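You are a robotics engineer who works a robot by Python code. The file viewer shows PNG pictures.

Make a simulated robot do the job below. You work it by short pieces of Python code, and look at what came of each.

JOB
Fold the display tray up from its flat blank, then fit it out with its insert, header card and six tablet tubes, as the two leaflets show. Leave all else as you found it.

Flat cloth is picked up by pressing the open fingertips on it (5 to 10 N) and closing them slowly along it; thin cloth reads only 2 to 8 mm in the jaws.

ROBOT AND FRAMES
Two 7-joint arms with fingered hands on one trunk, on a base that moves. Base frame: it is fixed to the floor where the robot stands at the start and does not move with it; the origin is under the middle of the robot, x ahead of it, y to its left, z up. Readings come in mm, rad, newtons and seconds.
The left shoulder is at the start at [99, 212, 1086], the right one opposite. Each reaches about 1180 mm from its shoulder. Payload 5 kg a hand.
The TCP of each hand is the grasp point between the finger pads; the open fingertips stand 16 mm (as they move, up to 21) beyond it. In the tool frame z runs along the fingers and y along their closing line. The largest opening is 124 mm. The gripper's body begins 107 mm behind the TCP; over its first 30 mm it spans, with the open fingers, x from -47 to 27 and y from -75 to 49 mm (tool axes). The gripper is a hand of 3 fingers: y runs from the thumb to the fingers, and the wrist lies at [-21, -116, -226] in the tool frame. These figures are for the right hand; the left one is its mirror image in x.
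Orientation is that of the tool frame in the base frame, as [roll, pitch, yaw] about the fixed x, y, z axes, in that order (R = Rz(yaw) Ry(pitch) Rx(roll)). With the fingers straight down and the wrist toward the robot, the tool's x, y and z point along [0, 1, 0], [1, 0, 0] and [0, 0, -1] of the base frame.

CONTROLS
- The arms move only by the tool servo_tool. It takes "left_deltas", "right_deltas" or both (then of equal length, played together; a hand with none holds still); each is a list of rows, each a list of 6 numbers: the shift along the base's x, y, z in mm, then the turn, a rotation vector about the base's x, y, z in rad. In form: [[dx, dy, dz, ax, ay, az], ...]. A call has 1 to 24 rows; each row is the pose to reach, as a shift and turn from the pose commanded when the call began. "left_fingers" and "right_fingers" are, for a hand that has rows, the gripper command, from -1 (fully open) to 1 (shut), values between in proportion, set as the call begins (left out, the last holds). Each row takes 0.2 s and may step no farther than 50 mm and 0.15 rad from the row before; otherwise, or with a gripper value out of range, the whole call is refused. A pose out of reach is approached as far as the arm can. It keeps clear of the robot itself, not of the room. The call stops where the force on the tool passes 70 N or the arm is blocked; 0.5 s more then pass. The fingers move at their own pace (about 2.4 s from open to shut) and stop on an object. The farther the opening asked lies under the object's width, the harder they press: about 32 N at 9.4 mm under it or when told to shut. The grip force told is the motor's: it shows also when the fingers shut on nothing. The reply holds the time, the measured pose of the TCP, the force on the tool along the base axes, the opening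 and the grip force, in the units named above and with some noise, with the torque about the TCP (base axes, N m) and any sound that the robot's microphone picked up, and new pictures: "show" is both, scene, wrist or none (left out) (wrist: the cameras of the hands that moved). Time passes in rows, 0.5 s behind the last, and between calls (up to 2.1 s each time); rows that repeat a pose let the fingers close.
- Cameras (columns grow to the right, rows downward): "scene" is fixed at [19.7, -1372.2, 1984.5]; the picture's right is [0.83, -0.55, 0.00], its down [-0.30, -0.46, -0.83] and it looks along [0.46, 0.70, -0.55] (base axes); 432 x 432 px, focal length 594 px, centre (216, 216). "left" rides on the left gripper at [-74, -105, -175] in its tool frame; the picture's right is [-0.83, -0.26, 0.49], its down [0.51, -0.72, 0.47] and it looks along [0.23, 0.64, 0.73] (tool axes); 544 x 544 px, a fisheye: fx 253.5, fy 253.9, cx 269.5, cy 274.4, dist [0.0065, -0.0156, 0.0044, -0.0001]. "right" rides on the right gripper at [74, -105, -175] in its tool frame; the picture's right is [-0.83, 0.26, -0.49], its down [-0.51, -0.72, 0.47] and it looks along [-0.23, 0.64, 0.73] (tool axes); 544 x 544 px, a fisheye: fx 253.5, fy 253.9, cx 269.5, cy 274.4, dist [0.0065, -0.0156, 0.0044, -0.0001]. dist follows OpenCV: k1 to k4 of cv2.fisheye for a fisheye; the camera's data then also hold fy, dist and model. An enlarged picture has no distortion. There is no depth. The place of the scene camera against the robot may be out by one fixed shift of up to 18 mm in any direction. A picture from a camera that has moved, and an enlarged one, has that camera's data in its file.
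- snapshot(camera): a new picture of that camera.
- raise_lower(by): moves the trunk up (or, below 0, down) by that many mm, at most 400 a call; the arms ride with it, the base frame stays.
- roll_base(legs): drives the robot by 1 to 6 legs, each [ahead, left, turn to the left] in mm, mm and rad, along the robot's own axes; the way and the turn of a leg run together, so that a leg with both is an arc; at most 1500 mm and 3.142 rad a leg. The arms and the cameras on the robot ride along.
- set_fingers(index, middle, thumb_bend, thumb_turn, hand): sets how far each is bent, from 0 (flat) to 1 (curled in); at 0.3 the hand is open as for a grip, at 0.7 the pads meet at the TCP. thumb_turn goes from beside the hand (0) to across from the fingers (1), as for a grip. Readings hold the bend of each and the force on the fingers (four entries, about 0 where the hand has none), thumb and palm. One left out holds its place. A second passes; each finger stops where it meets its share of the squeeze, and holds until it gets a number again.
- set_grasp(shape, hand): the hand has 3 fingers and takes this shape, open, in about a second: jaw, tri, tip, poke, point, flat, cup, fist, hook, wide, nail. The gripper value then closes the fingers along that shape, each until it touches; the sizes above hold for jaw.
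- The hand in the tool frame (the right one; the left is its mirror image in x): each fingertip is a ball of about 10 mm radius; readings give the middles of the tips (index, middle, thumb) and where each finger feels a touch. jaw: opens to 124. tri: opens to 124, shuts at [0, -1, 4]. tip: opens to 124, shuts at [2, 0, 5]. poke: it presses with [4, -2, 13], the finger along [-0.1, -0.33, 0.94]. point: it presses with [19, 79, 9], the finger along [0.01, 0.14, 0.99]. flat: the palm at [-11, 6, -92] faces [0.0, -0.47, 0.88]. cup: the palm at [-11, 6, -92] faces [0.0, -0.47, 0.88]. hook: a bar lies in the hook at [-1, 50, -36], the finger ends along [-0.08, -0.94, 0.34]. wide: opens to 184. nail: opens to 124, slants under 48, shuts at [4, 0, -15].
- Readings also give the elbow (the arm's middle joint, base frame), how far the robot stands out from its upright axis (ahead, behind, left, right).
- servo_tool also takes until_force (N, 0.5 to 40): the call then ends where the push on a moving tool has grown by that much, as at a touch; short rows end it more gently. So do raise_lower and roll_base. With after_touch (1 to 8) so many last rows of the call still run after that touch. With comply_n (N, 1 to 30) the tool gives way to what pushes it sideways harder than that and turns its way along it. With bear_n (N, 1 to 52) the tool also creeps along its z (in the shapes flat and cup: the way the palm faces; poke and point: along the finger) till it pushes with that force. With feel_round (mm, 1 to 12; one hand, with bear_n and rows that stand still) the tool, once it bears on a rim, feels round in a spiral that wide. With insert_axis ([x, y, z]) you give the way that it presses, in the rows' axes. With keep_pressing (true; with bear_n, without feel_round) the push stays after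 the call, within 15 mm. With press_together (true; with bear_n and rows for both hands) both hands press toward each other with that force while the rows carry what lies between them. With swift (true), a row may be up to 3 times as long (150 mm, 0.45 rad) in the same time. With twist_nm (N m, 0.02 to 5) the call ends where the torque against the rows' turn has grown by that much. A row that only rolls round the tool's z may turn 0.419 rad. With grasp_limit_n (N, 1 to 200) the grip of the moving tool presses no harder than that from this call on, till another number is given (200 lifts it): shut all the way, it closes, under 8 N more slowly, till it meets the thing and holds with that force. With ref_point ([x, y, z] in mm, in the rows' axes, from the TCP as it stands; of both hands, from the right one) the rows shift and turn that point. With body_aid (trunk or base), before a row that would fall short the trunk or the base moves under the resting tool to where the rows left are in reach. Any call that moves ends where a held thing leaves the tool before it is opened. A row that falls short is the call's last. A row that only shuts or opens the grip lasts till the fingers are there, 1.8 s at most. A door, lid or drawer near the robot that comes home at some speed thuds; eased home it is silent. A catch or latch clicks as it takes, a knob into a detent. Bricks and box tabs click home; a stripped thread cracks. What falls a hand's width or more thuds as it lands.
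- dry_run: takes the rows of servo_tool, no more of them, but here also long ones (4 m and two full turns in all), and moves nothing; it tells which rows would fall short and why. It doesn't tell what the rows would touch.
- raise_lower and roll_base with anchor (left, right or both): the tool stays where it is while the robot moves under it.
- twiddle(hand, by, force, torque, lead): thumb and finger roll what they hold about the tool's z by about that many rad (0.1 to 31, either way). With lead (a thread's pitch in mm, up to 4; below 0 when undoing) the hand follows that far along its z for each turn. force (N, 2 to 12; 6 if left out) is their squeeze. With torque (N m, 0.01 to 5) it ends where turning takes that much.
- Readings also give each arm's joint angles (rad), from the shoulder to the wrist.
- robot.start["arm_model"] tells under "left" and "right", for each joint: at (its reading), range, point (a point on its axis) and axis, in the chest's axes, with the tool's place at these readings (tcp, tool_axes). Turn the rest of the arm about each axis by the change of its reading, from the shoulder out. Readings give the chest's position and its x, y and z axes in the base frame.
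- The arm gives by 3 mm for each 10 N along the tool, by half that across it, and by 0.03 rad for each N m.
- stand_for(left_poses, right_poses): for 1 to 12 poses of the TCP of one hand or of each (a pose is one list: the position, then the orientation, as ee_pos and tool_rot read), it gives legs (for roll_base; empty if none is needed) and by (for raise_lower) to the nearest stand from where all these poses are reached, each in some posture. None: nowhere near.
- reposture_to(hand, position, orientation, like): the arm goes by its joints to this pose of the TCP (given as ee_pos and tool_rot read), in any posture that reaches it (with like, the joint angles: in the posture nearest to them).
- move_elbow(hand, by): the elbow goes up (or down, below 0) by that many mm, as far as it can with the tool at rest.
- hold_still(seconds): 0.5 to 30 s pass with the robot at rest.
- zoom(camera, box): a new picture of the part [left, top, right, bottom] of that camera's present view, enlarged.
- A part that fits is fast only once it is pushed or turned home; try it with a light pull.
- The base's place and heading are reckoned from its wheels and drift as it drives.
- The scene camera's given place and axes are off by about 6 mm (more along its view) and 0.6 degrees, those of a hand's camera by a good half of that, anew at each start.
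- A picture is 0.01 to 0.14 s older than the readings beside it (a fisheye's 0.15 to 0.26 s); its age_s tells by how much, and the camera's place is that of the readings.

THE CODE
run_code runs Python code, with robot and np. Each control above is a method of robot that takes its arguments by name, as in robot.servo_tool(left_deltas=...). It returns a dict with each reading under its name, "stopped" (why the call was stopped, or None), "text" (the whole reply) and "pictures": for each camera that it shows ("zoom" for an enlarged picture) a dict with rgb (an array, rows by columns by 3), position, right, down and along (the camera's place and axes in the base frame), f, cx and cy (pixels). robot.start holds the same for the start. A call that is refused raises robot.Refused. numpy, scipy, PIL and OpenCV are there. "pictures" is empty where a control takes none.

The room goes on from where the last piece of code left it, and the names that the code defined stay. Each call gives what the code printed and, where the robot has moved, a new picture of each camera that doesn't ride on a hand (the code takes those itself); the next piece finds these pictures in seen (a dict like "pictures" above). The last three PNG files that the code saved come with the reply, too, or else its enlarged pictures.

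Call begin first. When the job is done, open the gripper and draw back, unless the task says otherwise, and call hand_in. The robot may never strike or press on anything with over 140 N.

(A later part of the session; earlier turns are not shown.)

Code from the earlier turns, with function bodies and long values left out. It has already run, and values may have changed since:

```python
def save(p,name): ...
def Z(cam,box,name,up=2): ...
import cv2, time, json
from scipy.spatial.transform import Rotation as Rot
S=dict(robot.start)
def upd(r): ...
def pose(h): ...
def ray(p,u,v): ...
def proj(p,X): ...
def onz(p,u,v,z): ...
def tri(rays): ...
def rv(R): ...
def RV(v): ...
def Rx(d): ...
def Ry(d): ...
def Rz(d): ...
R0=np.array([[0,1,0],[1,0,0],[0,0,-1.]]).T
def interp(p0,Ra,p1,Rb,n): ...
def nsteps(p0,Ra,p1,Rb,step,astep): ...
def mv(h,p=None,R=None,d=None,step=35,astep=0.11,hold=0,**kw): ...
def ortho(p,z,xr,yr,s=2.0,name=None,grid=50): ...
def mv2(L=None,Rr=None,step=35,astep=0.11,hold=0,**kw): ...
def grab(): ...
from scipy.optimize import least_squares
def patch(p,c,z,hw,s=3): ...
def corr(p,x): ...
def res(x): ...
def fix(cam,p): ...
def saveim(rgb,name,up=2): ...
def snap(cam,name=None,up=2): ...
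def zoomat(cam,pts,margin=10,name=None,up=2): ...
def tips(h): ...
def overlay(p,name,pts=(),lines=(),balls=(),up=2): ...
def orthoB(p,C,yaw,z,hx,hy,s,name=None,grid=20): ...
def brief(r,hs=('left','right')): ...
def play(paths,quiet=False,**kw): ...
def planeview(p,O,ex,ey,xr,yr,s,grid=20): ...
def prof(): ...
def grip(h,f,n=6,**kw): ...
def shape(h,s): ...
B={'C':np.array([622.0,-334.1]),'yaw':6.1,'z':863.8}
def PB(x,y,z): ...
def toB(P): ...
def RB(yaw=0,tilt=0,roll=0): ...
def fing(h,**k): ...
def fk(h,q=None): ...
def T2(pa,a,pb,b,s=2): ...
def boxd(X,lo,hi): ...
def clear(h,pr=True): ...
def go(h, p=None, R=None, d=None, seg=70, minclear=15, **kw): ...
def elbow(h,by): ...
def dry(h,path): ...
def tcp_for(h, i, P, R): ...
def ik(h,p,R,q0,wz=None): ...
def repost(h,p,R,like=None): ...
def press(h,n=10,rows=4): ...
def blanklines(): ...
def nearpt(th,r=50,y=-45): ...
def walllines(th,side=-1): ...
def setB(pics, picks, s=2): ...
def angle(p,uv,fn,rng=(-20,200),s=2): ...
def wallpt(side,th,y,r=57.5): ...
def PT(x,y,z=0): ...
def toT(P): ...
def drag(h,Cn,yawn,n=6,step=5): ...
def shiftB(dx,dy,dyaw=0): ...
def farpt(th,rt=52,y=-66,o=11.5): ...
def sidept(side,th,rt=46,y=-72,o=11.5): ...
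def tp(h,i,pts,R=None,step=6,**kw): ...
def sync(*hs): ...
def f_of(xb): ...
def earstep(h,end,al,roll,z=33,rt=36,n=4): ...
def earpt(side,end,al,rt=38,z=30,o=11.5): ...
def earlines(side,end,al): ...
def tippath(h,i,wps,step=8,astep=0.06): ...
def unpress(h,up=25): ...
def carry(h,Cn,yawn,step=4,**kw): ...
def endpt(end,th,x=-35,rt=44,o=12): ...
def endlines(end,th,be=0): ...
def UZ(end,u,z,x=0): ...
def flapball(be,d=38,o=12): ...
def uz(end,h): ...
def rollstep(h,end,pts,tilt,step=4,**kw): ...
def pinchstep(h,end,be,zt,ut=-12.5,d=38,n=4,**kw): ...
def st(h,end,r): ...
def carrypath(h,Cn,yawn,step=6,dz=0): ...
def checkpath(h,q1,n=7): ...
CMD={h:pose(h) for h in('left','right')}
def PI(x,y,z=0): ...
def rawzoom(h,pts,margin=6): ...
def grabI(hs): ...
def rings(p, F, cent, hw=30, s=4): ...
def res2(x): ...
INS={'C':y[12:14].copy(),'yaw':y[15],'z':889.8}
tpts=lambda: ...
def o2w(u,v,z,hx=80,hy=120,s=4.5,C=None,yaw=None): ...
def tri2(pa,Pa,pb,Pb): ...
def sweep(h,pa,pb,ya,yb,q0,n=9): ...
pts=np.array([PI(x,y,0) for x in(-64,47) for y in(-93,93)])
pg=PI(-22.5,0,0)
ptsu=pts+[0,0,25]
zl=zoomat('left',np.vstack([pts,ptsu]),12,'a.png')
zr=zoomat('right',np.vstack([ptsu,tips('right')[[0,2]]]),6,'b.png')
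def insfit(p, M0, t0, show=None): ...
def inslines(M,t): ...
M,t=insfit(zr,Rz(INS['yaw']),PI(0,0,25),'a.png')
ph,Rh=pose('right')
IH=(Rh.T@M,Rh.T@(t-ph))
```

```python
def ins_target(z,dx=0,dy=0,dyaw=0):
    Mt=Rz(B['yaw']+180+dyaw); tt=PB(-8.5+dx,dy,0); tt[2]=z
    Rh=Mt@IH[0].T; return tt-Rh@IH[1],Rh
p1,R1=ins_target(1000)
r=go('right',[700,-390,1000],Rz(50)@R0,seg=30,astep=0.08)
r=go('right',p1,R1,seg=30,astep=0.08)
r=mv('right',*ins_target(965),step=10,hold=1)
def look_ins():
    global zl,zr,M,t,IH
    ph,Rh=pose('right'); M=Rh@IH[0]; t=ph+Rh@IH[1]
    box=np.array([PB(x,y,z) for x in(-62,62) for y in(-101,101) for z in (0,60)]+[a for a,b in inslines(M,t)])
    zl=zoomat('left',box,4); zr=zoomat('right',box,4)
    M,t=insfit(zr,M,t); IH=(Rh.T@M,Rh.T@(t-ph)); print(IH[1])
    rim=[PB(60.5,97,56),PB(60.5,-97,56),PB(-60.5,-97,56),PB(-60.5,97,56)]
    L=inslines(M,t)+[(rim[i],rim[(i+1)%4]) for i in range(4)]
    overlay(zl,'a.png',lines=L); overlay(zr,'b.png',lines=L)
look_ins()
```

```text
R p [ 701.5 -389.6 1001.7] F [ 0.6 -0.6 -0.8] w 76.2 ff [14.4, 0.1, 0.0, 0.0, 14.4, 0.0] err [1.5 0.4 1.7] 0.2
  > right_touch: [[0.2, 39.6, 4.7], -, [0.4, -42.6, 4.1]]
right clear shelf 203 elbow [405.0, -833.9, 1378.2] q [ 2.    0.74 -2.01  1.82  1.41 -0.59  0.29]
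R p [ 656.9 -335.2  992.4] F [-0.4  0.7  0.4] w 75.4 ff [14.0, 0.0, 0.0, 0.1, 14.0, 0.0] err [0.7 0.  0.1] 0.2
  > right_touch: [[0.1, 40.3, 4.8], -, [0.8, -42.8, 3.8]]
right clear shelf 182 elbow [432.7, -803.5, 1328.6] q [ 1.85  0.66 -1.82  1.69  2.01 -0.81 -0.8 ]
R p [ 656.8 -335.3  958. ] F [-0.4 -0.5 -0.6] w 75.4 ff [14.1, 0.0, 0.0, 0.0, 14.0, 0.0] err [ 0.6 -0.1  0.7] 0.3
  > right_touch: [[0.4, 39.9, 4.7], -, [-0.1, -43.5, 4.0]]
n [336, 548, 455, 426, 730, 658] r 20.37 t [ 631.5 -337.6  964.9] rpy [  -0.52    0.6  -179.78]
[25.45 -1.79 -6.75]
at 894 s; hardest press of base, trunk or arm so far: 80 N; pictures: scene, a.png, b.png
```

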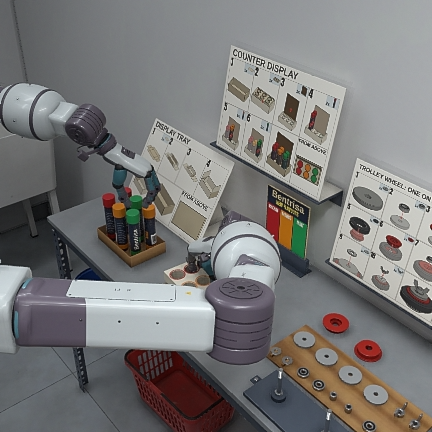

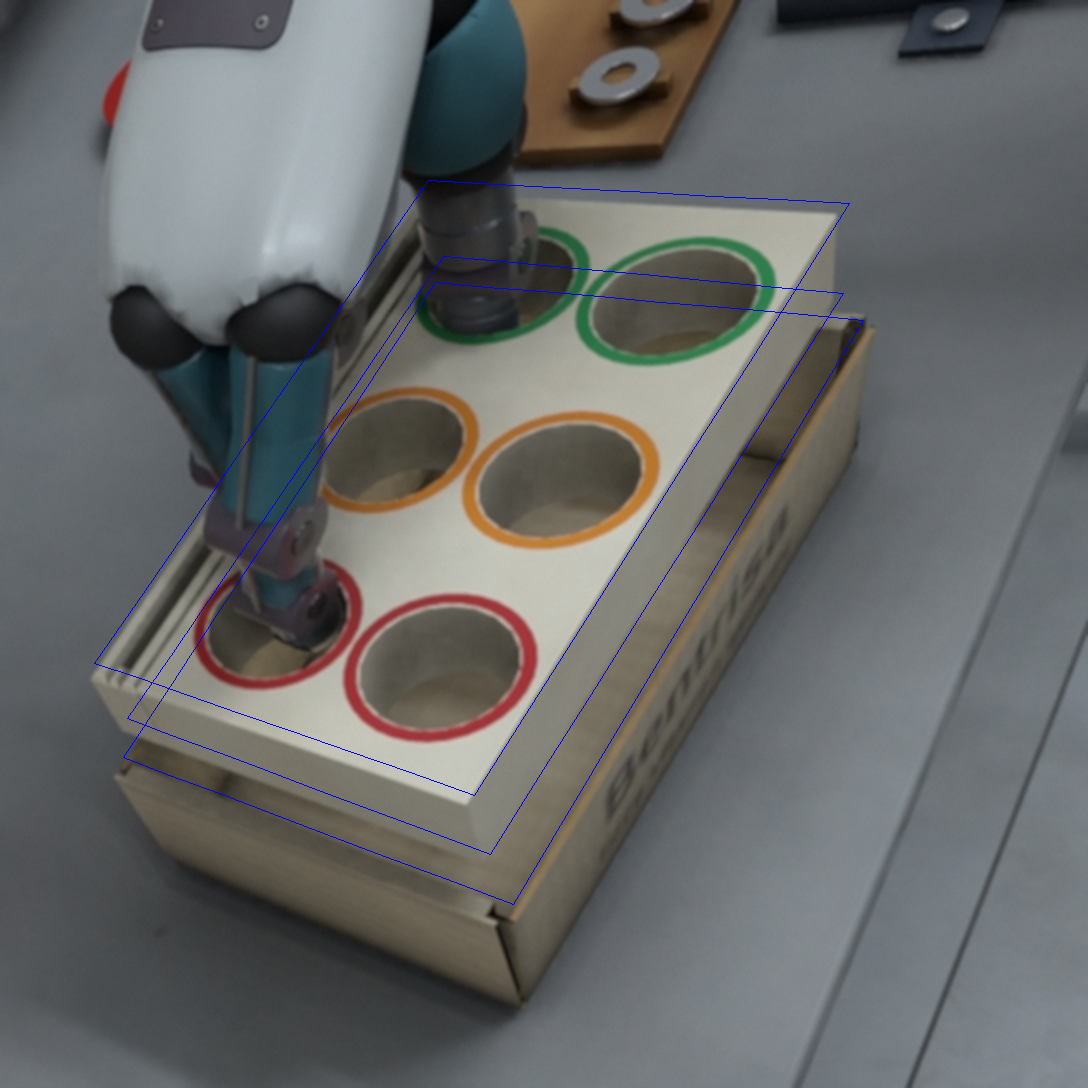

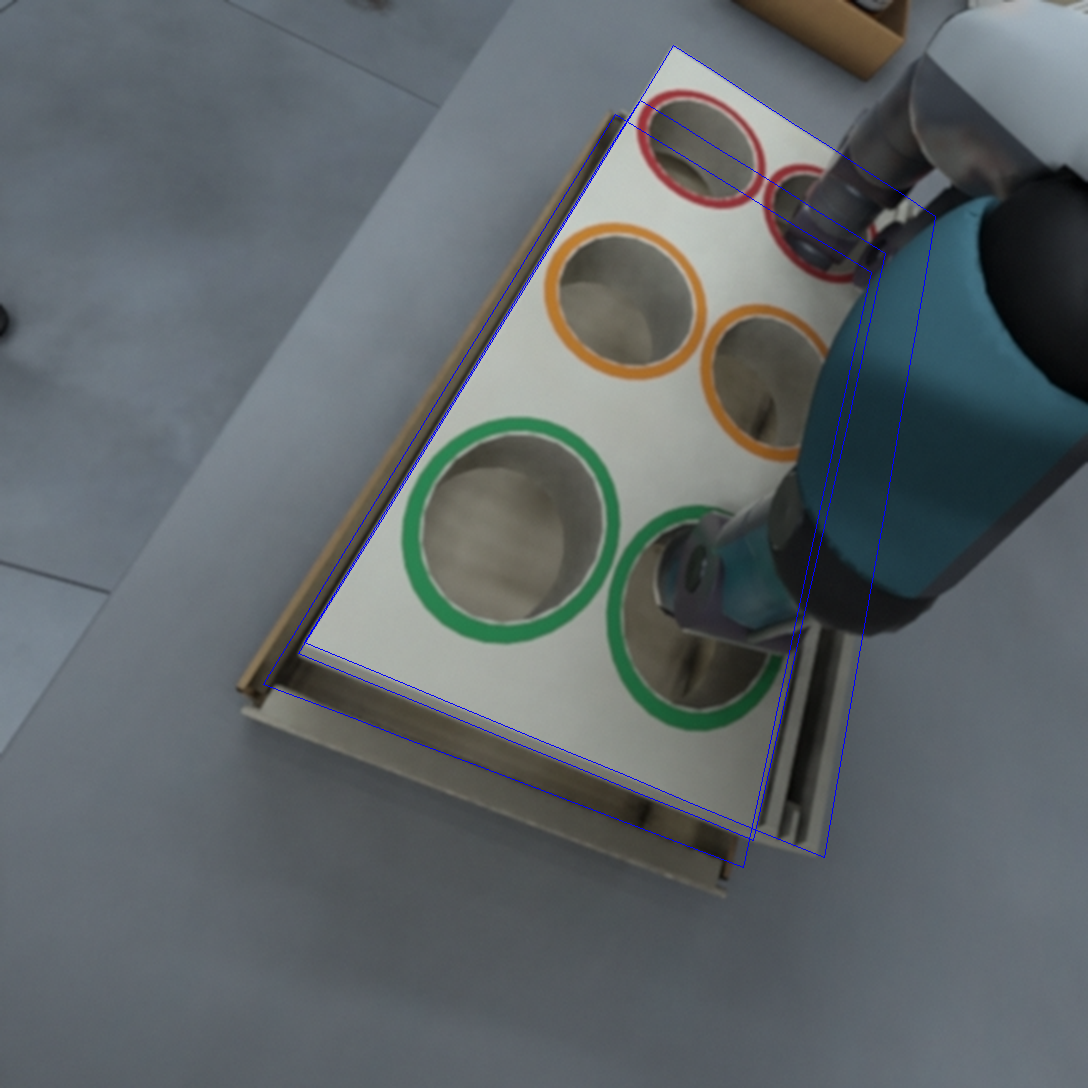

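```python
a=orthoB(zr,B['C'],B['yaw'],918,80,120,4.5,'a.png',grid=10)
Ml,tl=insfit(zl,M,t); print('left-cam insert minus right-cam',(tl-t).round(1))
b=orthoB(zl,B['C']+(tl-t)[:2],B['yaw'],918+(tl-t)[2],80,120,4.5,'b.png',grid=10)
```

```text
n [510, 669, 345, 612, 776, 457] r 20.32 t [ 632.5 -334.6  964.5] rpy [  -0.72    0.21 -179.41]
left-cam insert minus right-cam [ 1.   3.  -0.5]
at 894 s; hardest press of base, trunk or arm so far: 80 N; pictures: a.png, b.png
```

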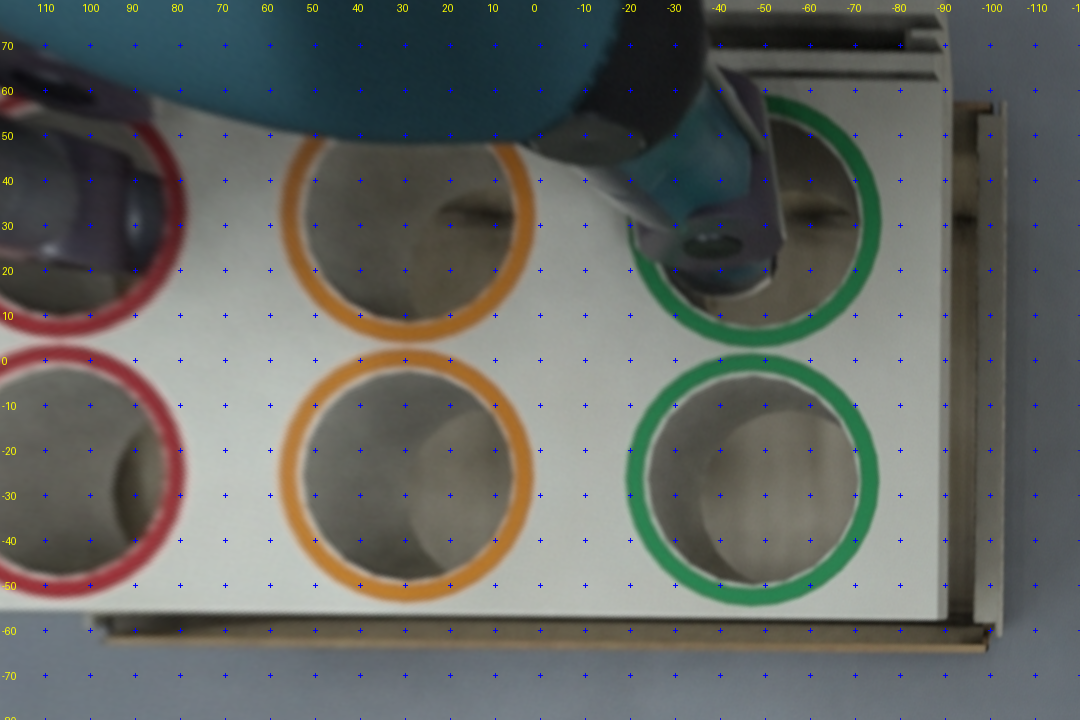

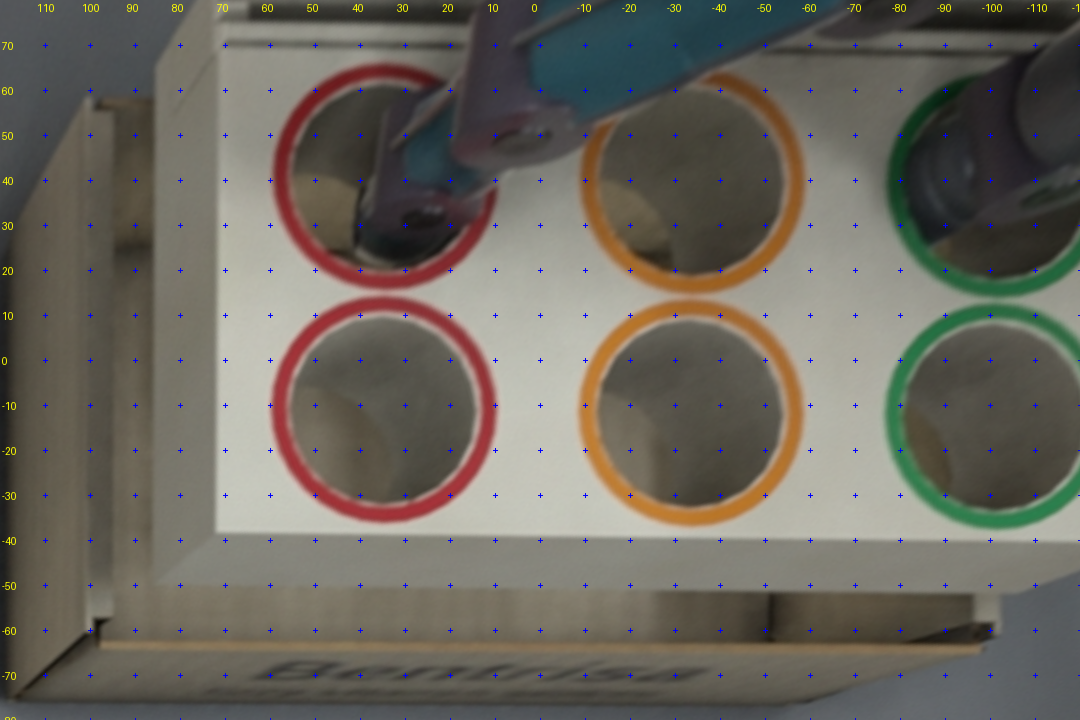

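```python
shiftB(-1.6,-0.8,-0.4)
r=mv('right',*ins_target(955,dx=-0.7),step=6,hold=1)
r=mv('right',*ins_target(938,dx=-0.7),step=5,until_force=2)
look_ins()
```

```text
B [ 640.09 -338.66] 0.4999999999999999 T [107.96  -7.05  -1.8 ]
R p [ 656.8 -335.9  946.5] F [0.2 0.  0.2] w 75.9 ff [14.7, 0.1, 0.0, 0.0, 14.6, 0.0] err [ 0.6  0.4 -1.3] 0.3
  > right_touch: [[-0.5, 40.2, 4.7], -, [0.0, -43.3, 2.7]]
R p [ 656.5 -336.   931.2] F [ 0.   0.2 -0.4] w 75.1 ff [14.1, 0.1, 0.1, 0.0, 14.1, 0.0] err [0.3 0.3 0.4] 0.4
  > right_touch: [[-0.5, 39.9, 5.4], -, [0.2, -43.3, 2.6]]
n [329, 540, 450, 398, 719, 646] r 20.36 t [ 631.7 -339.2  939. ] rpy [   0.02    0.54 -179.06]
[25.01 -2.73 -7.43]
at 896 s; hardest press of base, trunk or arm so far: 80 N; pictures: scene, a.png, b.png
```

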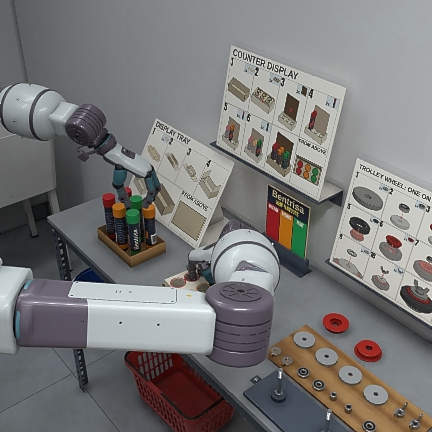

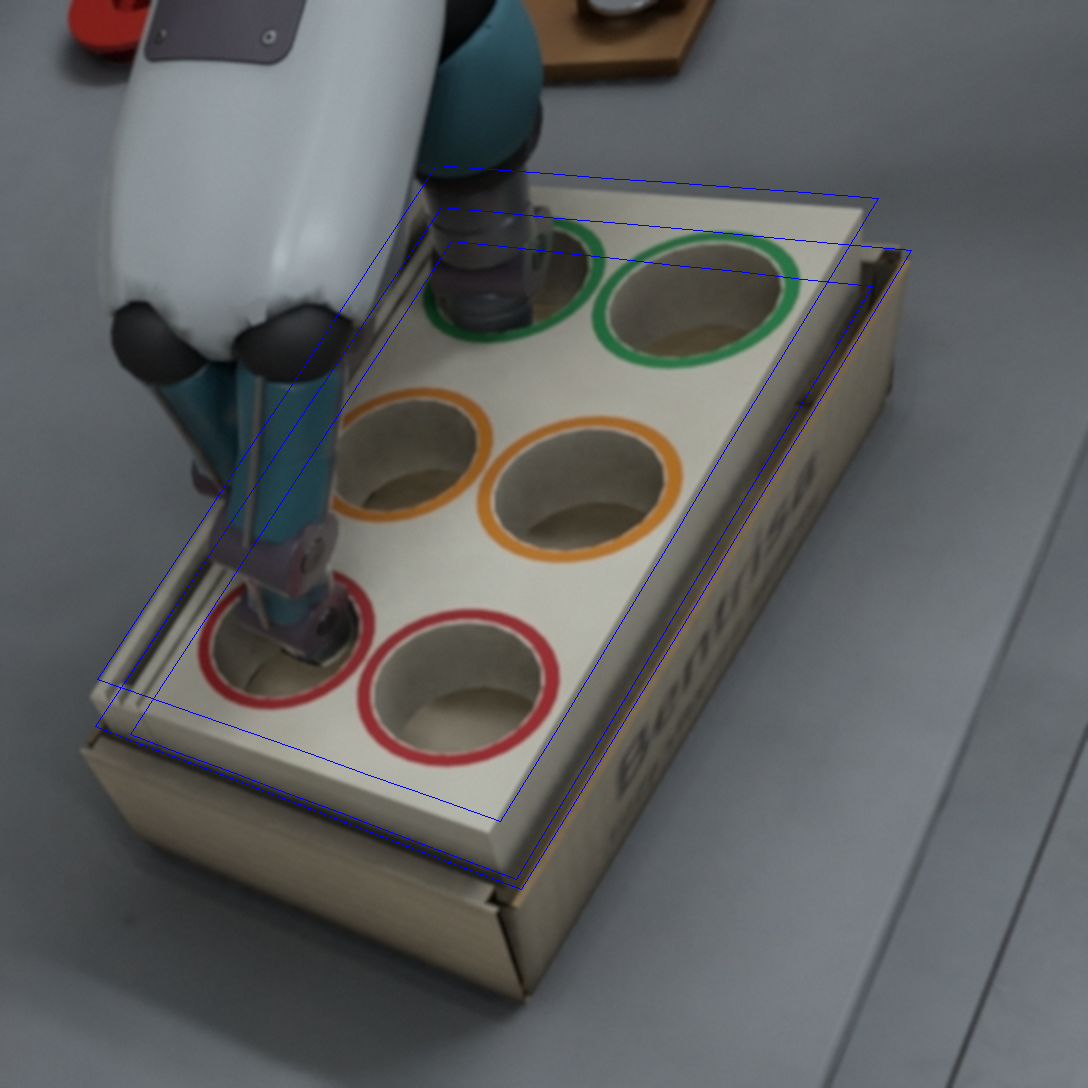

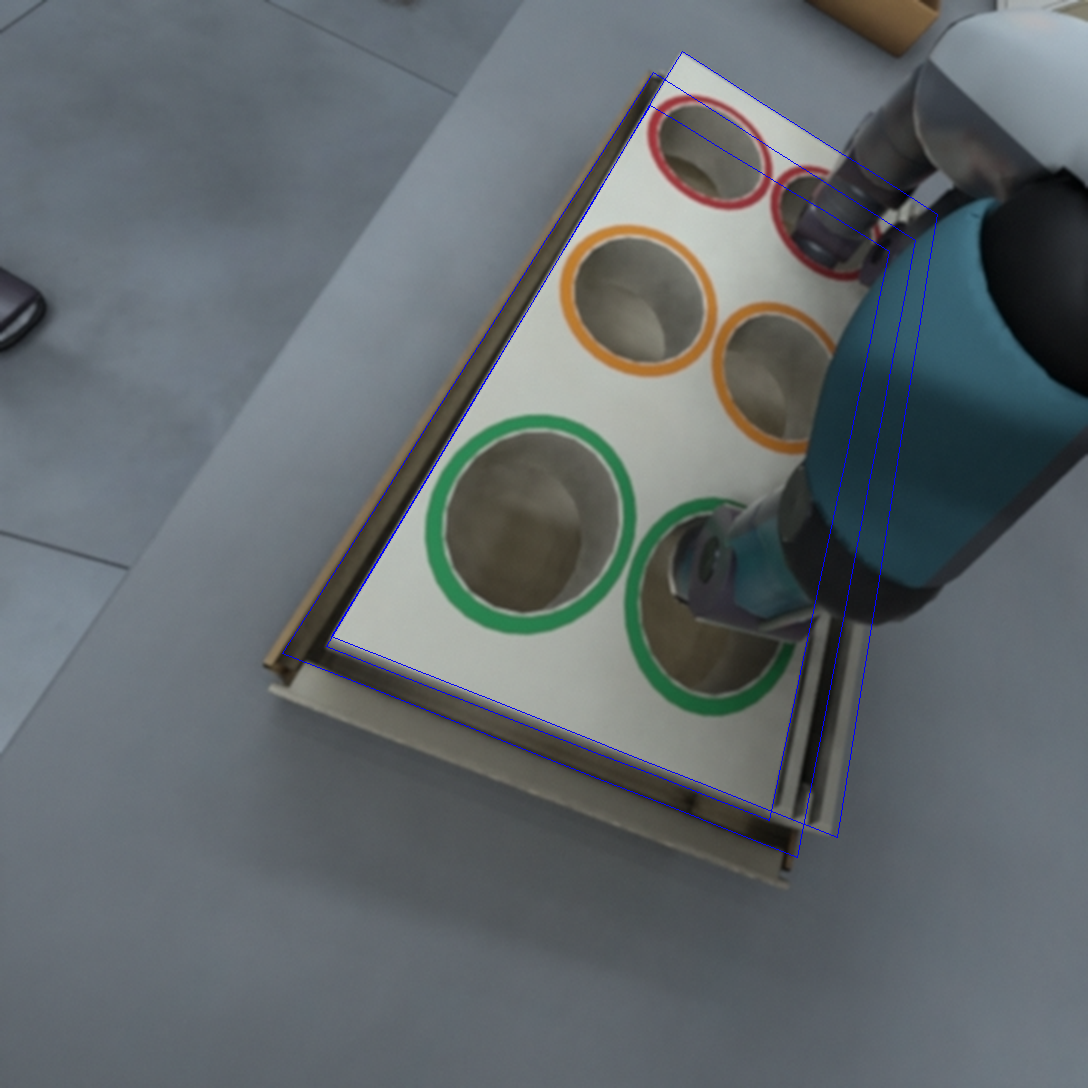

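```python
p1,R1=ins_target(886,dx=-1.0)
r=mv('right',p1,CMD['right'][1],step=5,until_force=4)
look_ins()
```

```text
R p [ 657.4 -334.7  884.2] F [-0.2  0.8  0.8] w 74.5 ff [14.3, 0.0, 0.1, 0.0, 14.1, 0.0] err [2.  1.  6.2] 0.3
STOPPED stopped in row 11 (right hand): the force on the tool changed by as much as was asked; the commanded pose now lies on the row's line, as far along as the tool got
  > right_touch: [[0.1, 40.5, 5.5], -, [0.1, -43.0, 2.9]]
  > stopped in row 11 (right hand): the force on the tool changed by as much as was asked; the commanded pose now lies on the row's line, as far along as the tool got
n [206, 527, 362, 277, 692, 573] r 20.31 t [ 632.3 -337.8  892.5] rpy [   0.03    0.23 -178.52]
[25.32 -2.39 -7.93]
at 899 s; hardest press of base, trunk or arm so far: 80 N; pictures: scene, a.png, b.png
```

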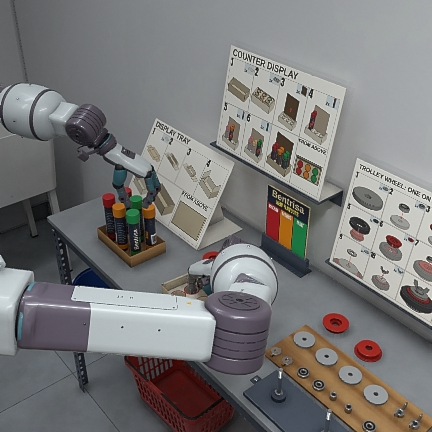

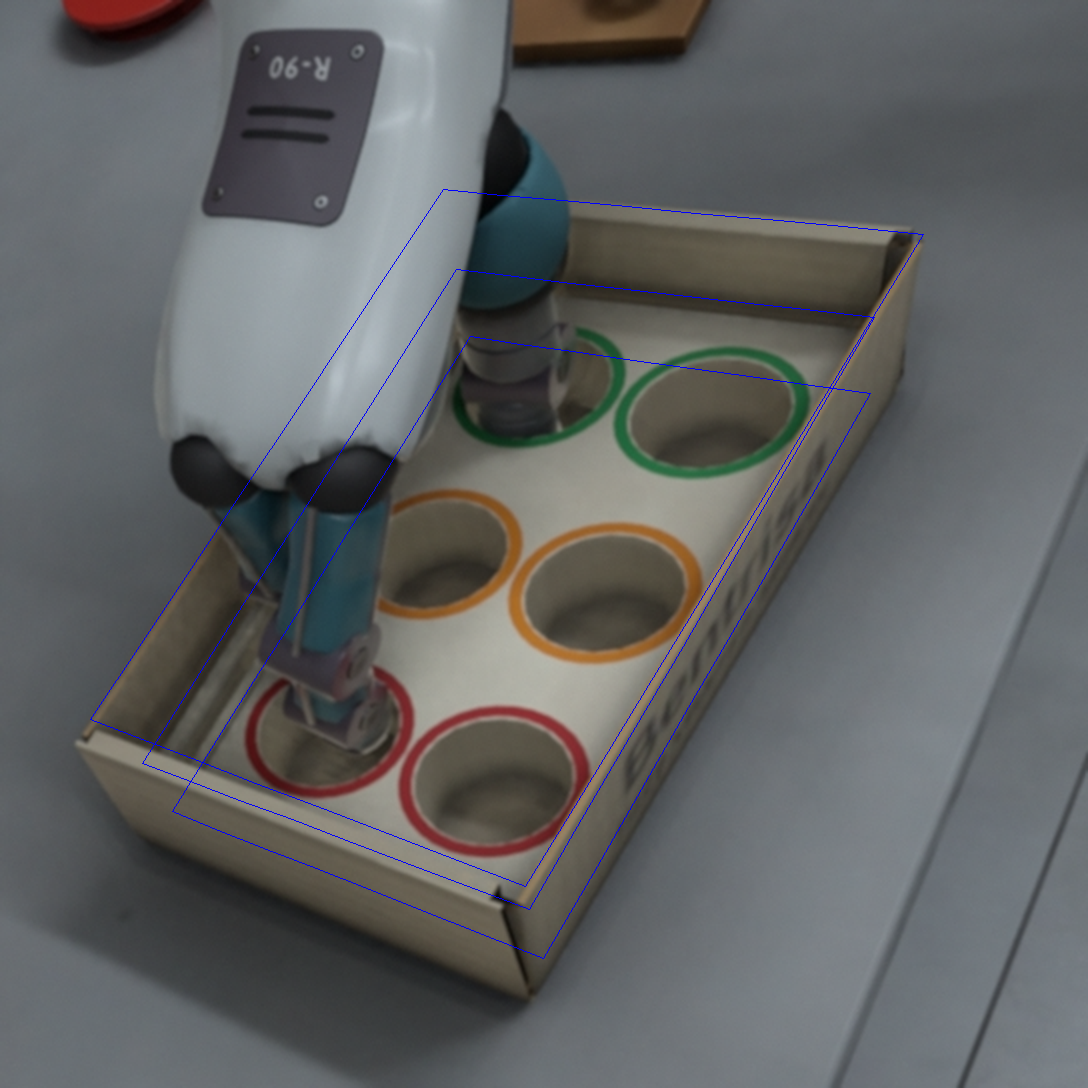

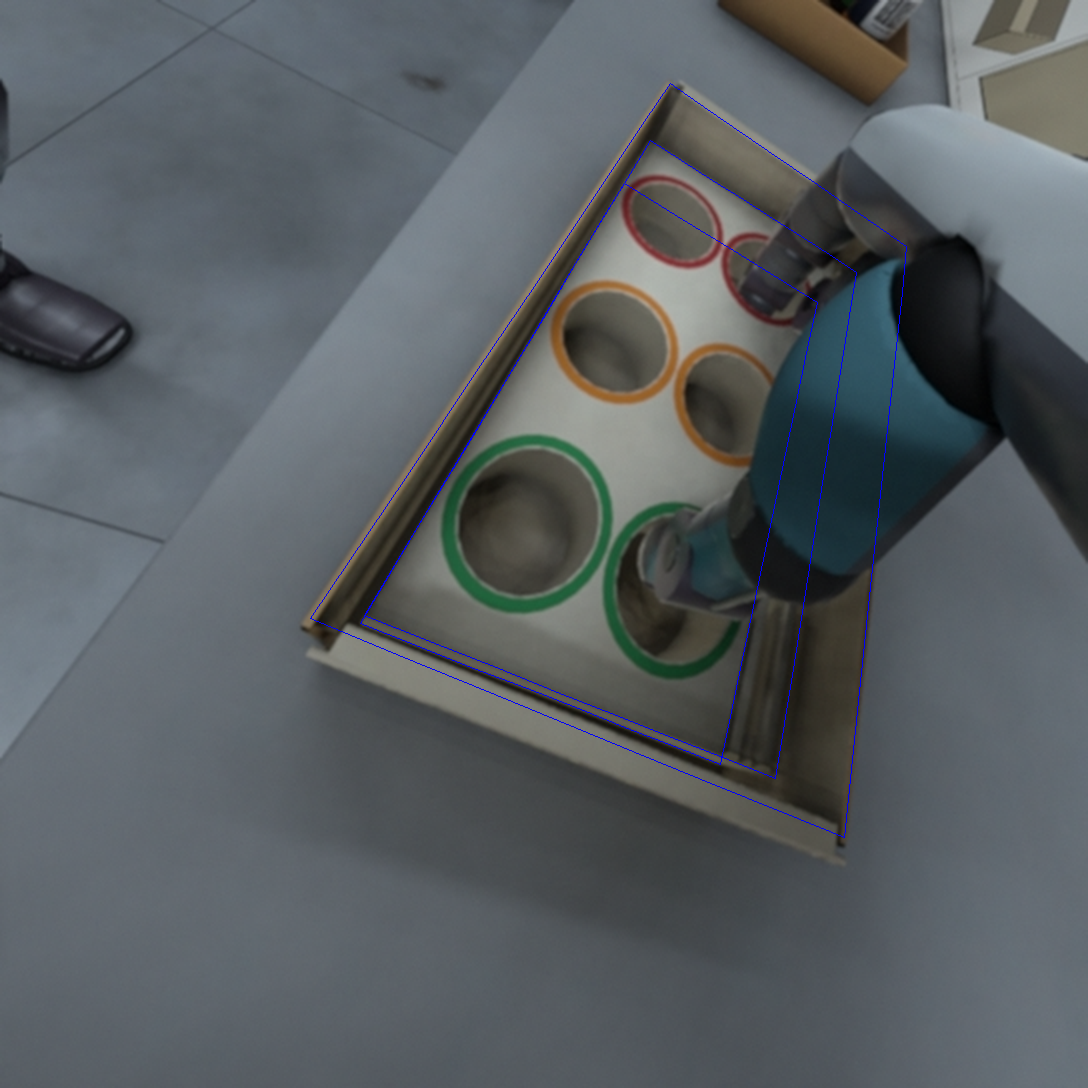

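```python
sync('right')
r=grip('right',-0.55,n=6); print(S['right_fingertips'])
r=mv('right',d=[0,0,30],step=5); r=mv('right',d=[0,0,60],step=15)
r=go('right',[660,-470,1030],Rz(45)@R0,seg=50)
box=np.array([PB(x,y,z) for x in(-62,62) for y in(-101,101) for z in (0,60)])
zl=zoomat('left',box,4); zr=zoomat('right',box,4)
M,t=insfit(zr,M,t,'b.png'); Ml,tl=insfit(zl,M,t,'a.png')
```

```text
R p [ 657.2 -335.   884.1] F [-1.2  0.2 -0.1] w 94.1 ff [0.0, 0.1, 0.0, 0.1, 0.1, 0.0] err [ 0.  -0.1 -0.1] 0.0
  > left_mean force: [-0.02, -0.07, 0.0]
  > right_mean force: [0.0, -0.02, 0.16]
[[0.2, 57.4, 5.4], [-14.0, -4.4, -57.5], [-0.3, -59.1, 3.3]]
R p [ 655.8 -335.1  914.1] F [ 0.3 -0.6  0.1] w 94.1 ff [0.1, 0.0, 0.1, 0.0, 0.0, 0.0] err [-1.4 -0.2 -0.1] 0.0
R p [ 655.3 -334.7  973.3] F [0.1 0.  0. ] w 94.1 ff [0.0, 0.0, 0.1, 0.0, 0.1, 0.0] err [-1.9  0.2 -0.9] 0.0
R p [ 659.  -473.1 1029.8] F [-0.6  0.7 -0.5] w 94.0 ff [0.0, 0.0, 0.1, 0.0, 0.0, 0.0] err [-1.  -3.1 -0.2] 0.3
right clear axles 216 elbow [333.3, -907.9, 1385.2] q [ 2.07  0.95 -2.02  1.98  1.38 -0.65  0.33]
n [571, 770, 588, 622, 782, 631] r 20.41 t [ 631.4 -338.1  891.3] rpy [   0.08    0.14 -178.52]
n [607, 828, 444, 620, 819, 497] r 20.36 t [ 632.4 -334.6  890.6] rpy [  -0.25   -0.31 -178.38]
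at 908 s; hardest press of base, trunk or arm so far: 80 N; pictures: scene, b.png, a.png
```

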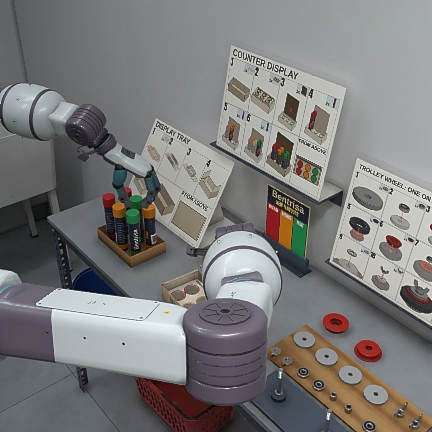

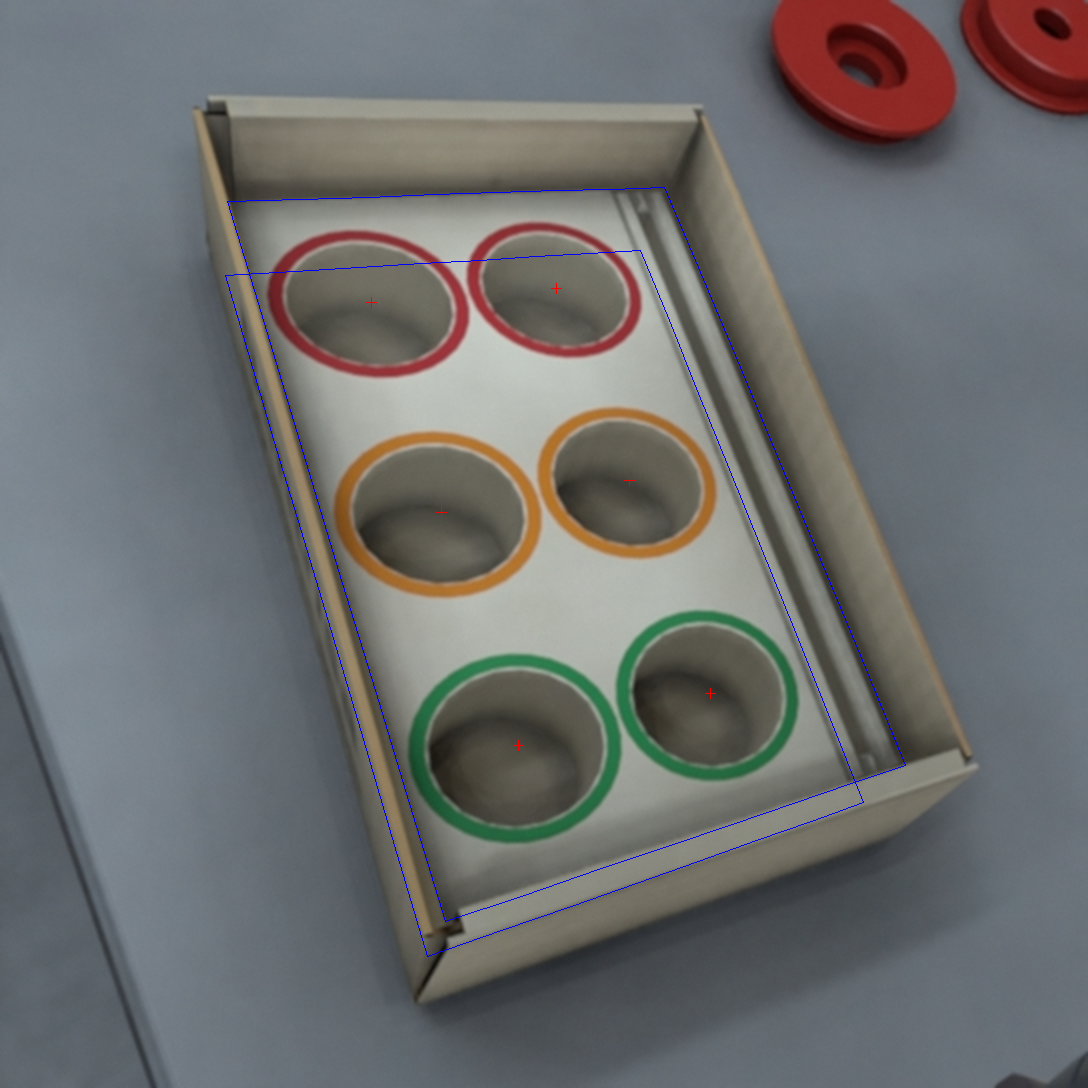

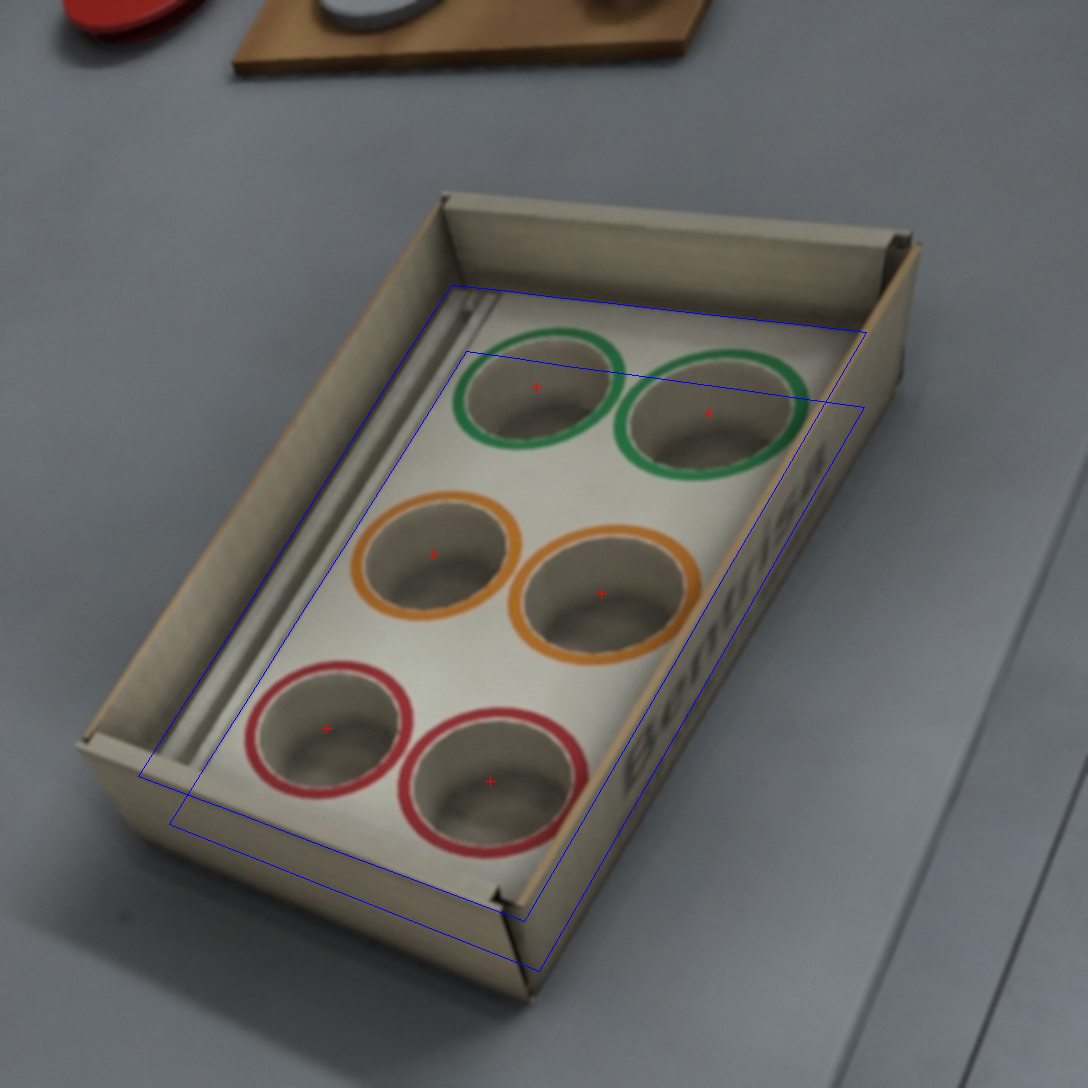

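```python
INS={'C':t[:2].copy(),'yaw':181.48,'z':892.0}
sync('right','left')
shape('right','jaw'); sync('right'); grip('right',0.5,n=3,quiet=True)
r=go('right',[720,-470,1060],Rz(25)@Ry(-25)@R0,seg=50)
r=go('left',[690,-140,1120],Rz(-15)@Ry(-15)@R0,seg=50)
cb=np.array([[945,-190,860],[965,-370,860],[965,-193,1160],[986,-357,1160],[1030,-193,1000],[1030,-400,1160]])
zl=zoomat('left',cb,12,'a.png'); zr=zoomat('right',cb,12,'b.png'); pr=snap('right','c.png')
```

```text
R p [ 719.8 -468.  1060.8] F [ 0.2 -0.7 -0.5] w 29.3 ff [0.0, 0.0, 0.0, 0.0, 0.0, 0.1] err [-0.2  2.   0.8] 0.3
right clear axles 195 elbow [301.6, -929.4, 1304.2] q [ 1.76  1.05 -1.73  2.08  0.4  -0.65  1.22]
L p [ 689.  -140.4 1119.8] F [-0.3  0.5  0.1] w 29.4 ff [0.0, 0.0, 0.0, 0.0, 0.0, 0.0] err [-1.  -0.4 -0.2] 0.1
left clear tube4 181 elbow [290.4, 298.3, 1327.4] q [ 1.83  1.09 -1.61  2.16  0.75 -0.97  1.09]
at 919 s; hardest press of base, trunk or arm so far: 80 N; pictures: scene, a.png, b.png, c.png
```

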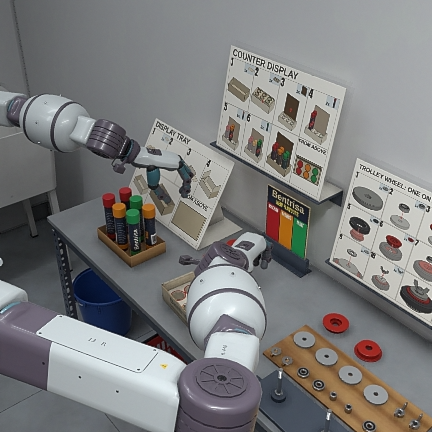

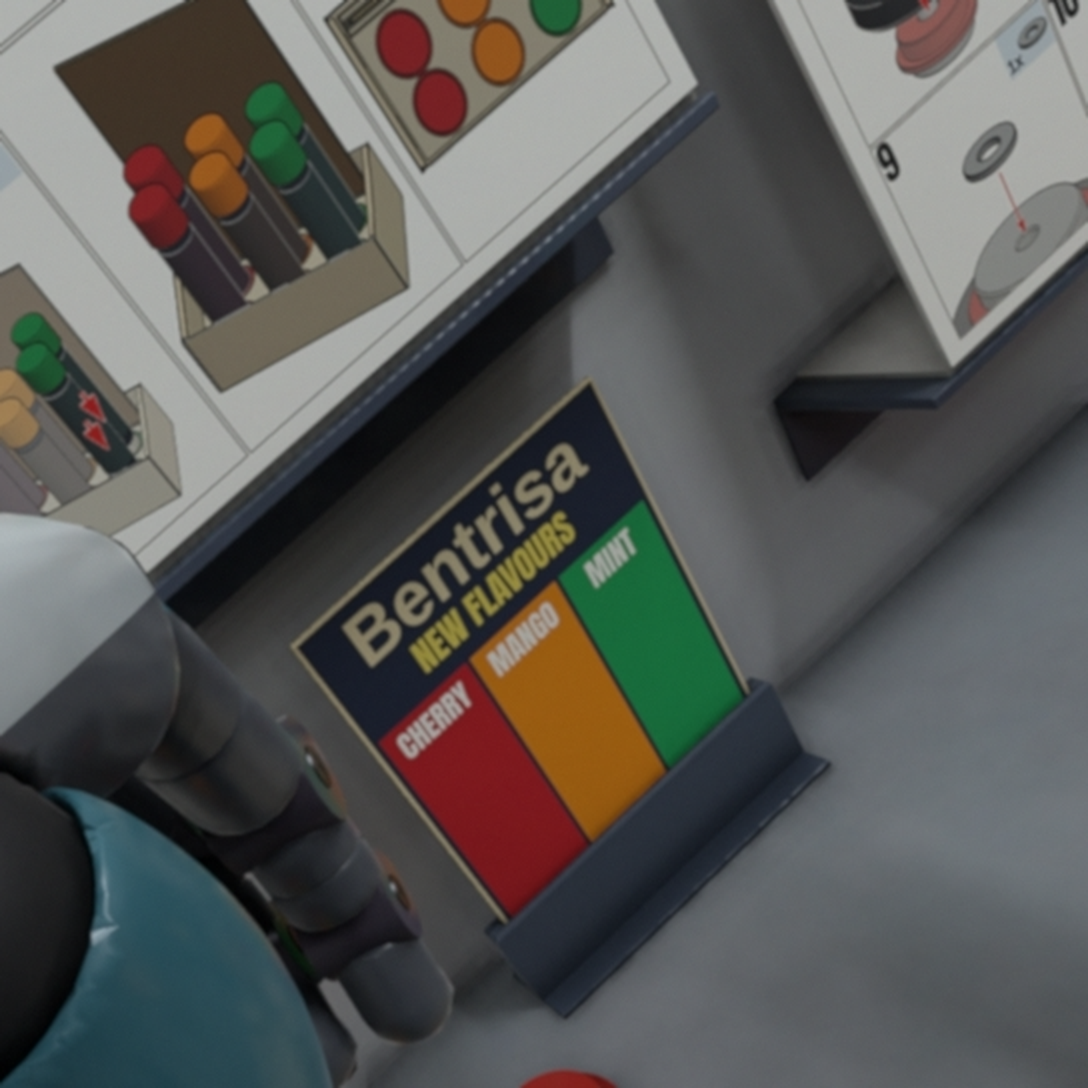

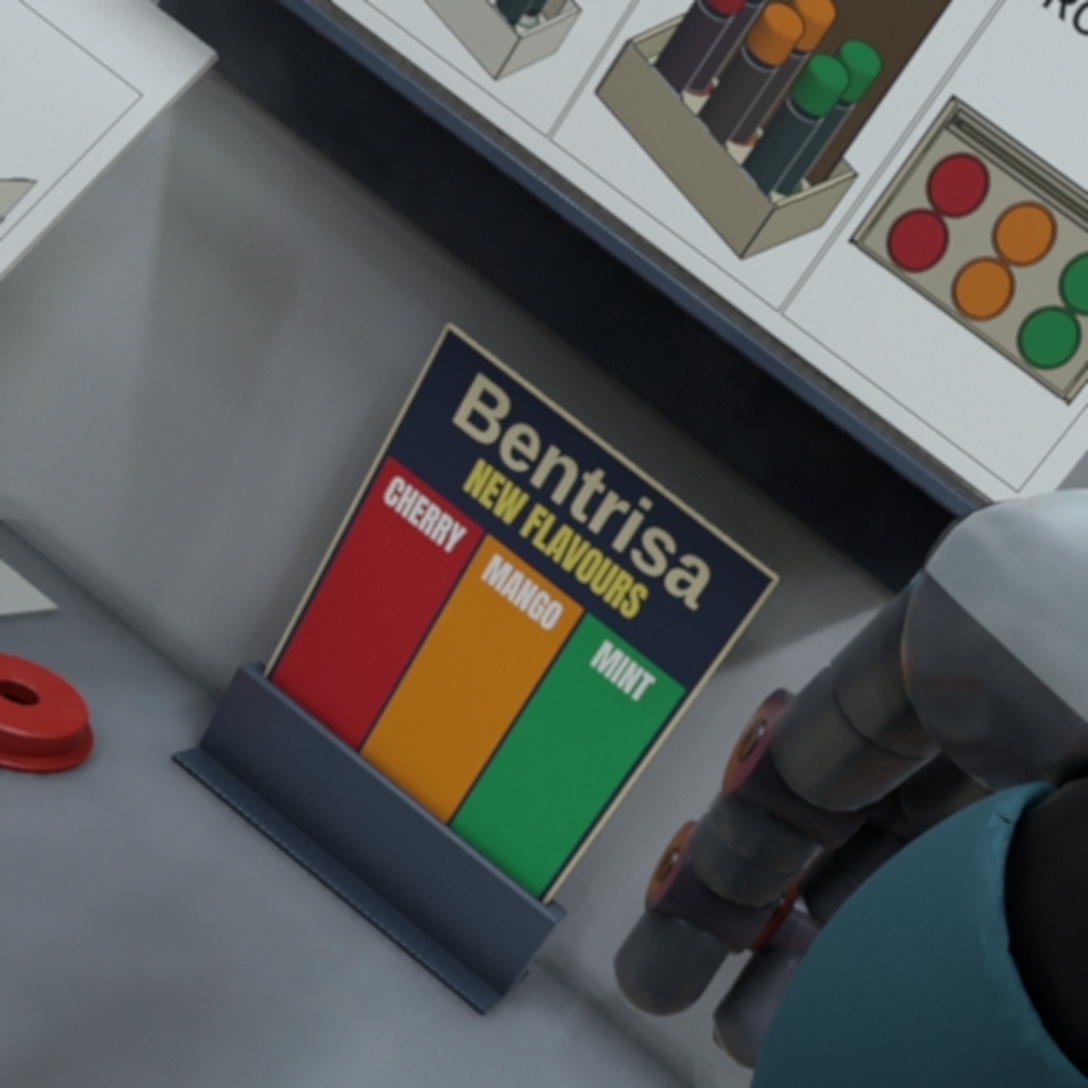

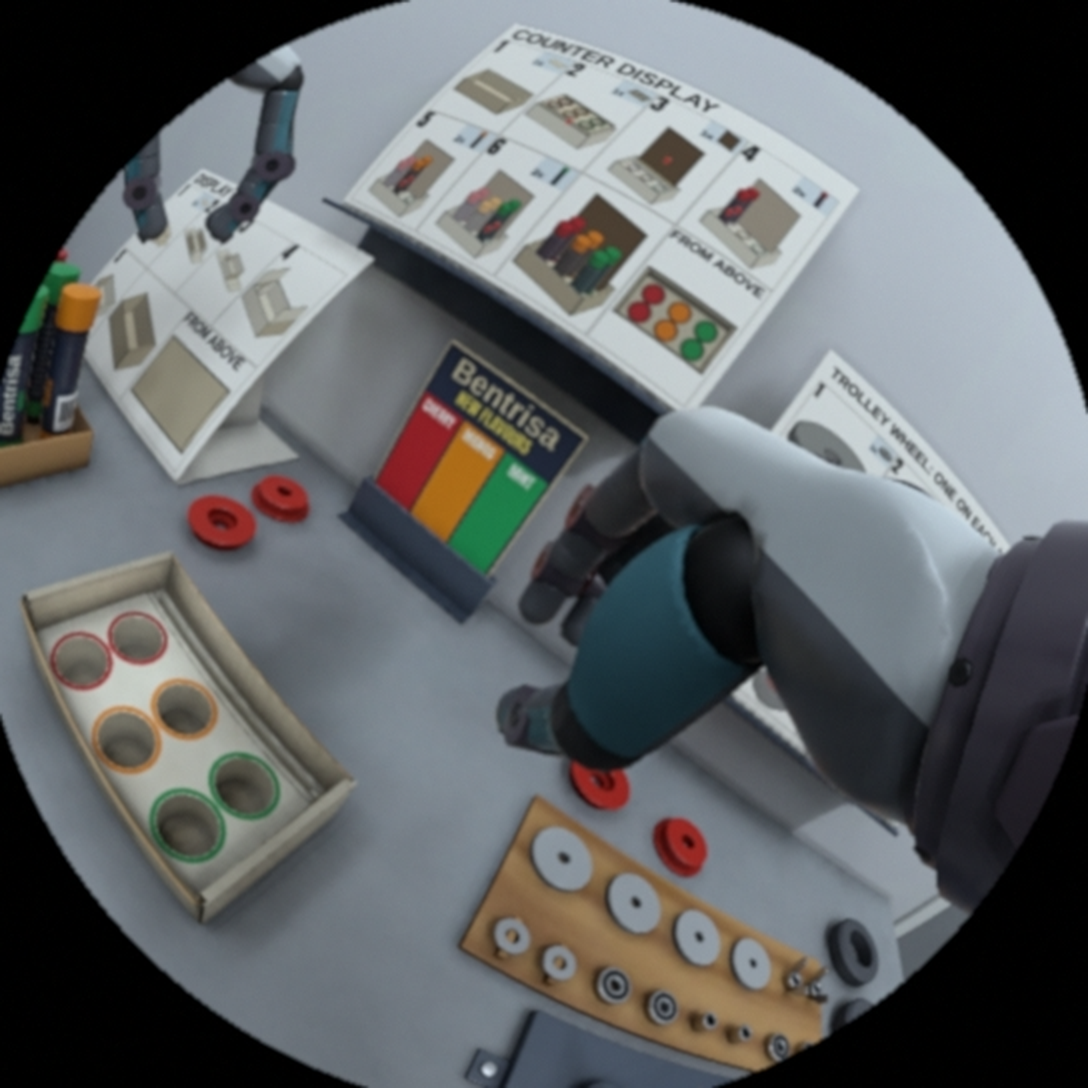

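```python
prs={'TL':((291,647),(449,323)),'TR':((591,378),(779,577)),'hTL':((499,944),(242,668)),'hTR':((768,683),(556,922)),'bL':((566,1014),(172,756)),'bR':((830,764),(484,1008)),'redTL':((380,740),(389,459)),'grTR':((641,501),(684,689)),'cBL':((503,921),(266,677)),'cBR':((750,693),(549,903)),'leafbox':((222,389),(597,91)),'leafbox2':((409,285),(743,257)),'leaffa':((424,171),(850,241))}
PP={}
for k,(a_,b_) in prs.items():
    o=T2(zl,a_,zr,b_); P=o[0] if isinstance(o,tuple) else o; PP[k]=P; print(k,o,toT(P))
ps=zoomat('scene',np.array([[945,-190,860],[965,-370,860],[965,-193,1160],[986,-357,1160],[1030,-193,1000],[1080,-450,1160]]),8,'s.png')
```

```text
TL (array([ 974. , -193.9, 1091.5]), np.float64(0.8)) [455.75 100.19 227.7 ]
TR (array([ 991.6, -362.8, 1091.4]), np.float64(1.4)) [454.71 -69.62 227.6 ]
hTL (array([ 970.4, -184.7,  907.4]), np.float64(1.8)) [453.18 109.73  43.6 ]
hTR (array([ 991.5, -372.7,  908.5]), np.float64(0.8)) [453.52 -79.45  44.7 ]
bL (array([ 949.8, -188. ,  861. ]), np.float64(0.5)) [432.34 108.71  -2.8 ]
bR (array([ 970.2, -373.6,  861.1]), np.float64(2.0)) [432.25 -78.    -2.7 ]
redTL (array([ 974.1, -199.3, 1031.9]), np.float64(0.0)) [455.25  94.82 168.1 ]
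grTR (array([ 992.3, -357.9, 1031.6]), np.float64(0.7)) [455.94 -64.82 167.8 ]
cBL (array([ 978.6, -193.4,  909. ]), np.float64(0.6)) [460.37 100.19  45.2 ]
cBR (array([ 994.7, -363.6,  910.1]), np.float64(2.2)) [457.7  -70.75  46.3 ]
leafbox (array([ 936.1, -226.3, 1190.4]), np.float64(0.6)) [414.52  72.15 326.6 ]
leafbox2 (array([ 942.1, -300. , 1176.3]), np.float64(0.7)) [412.4   -1.76 312.5 ]
leaffa (array([ 949.2, -326. , 1199.7]), np.float64(0.8)) [416.6  -28.39 335.9 ]
at 919 s; hardest press of base, trunk or arm so far: 80 N; pictures: s.png
```

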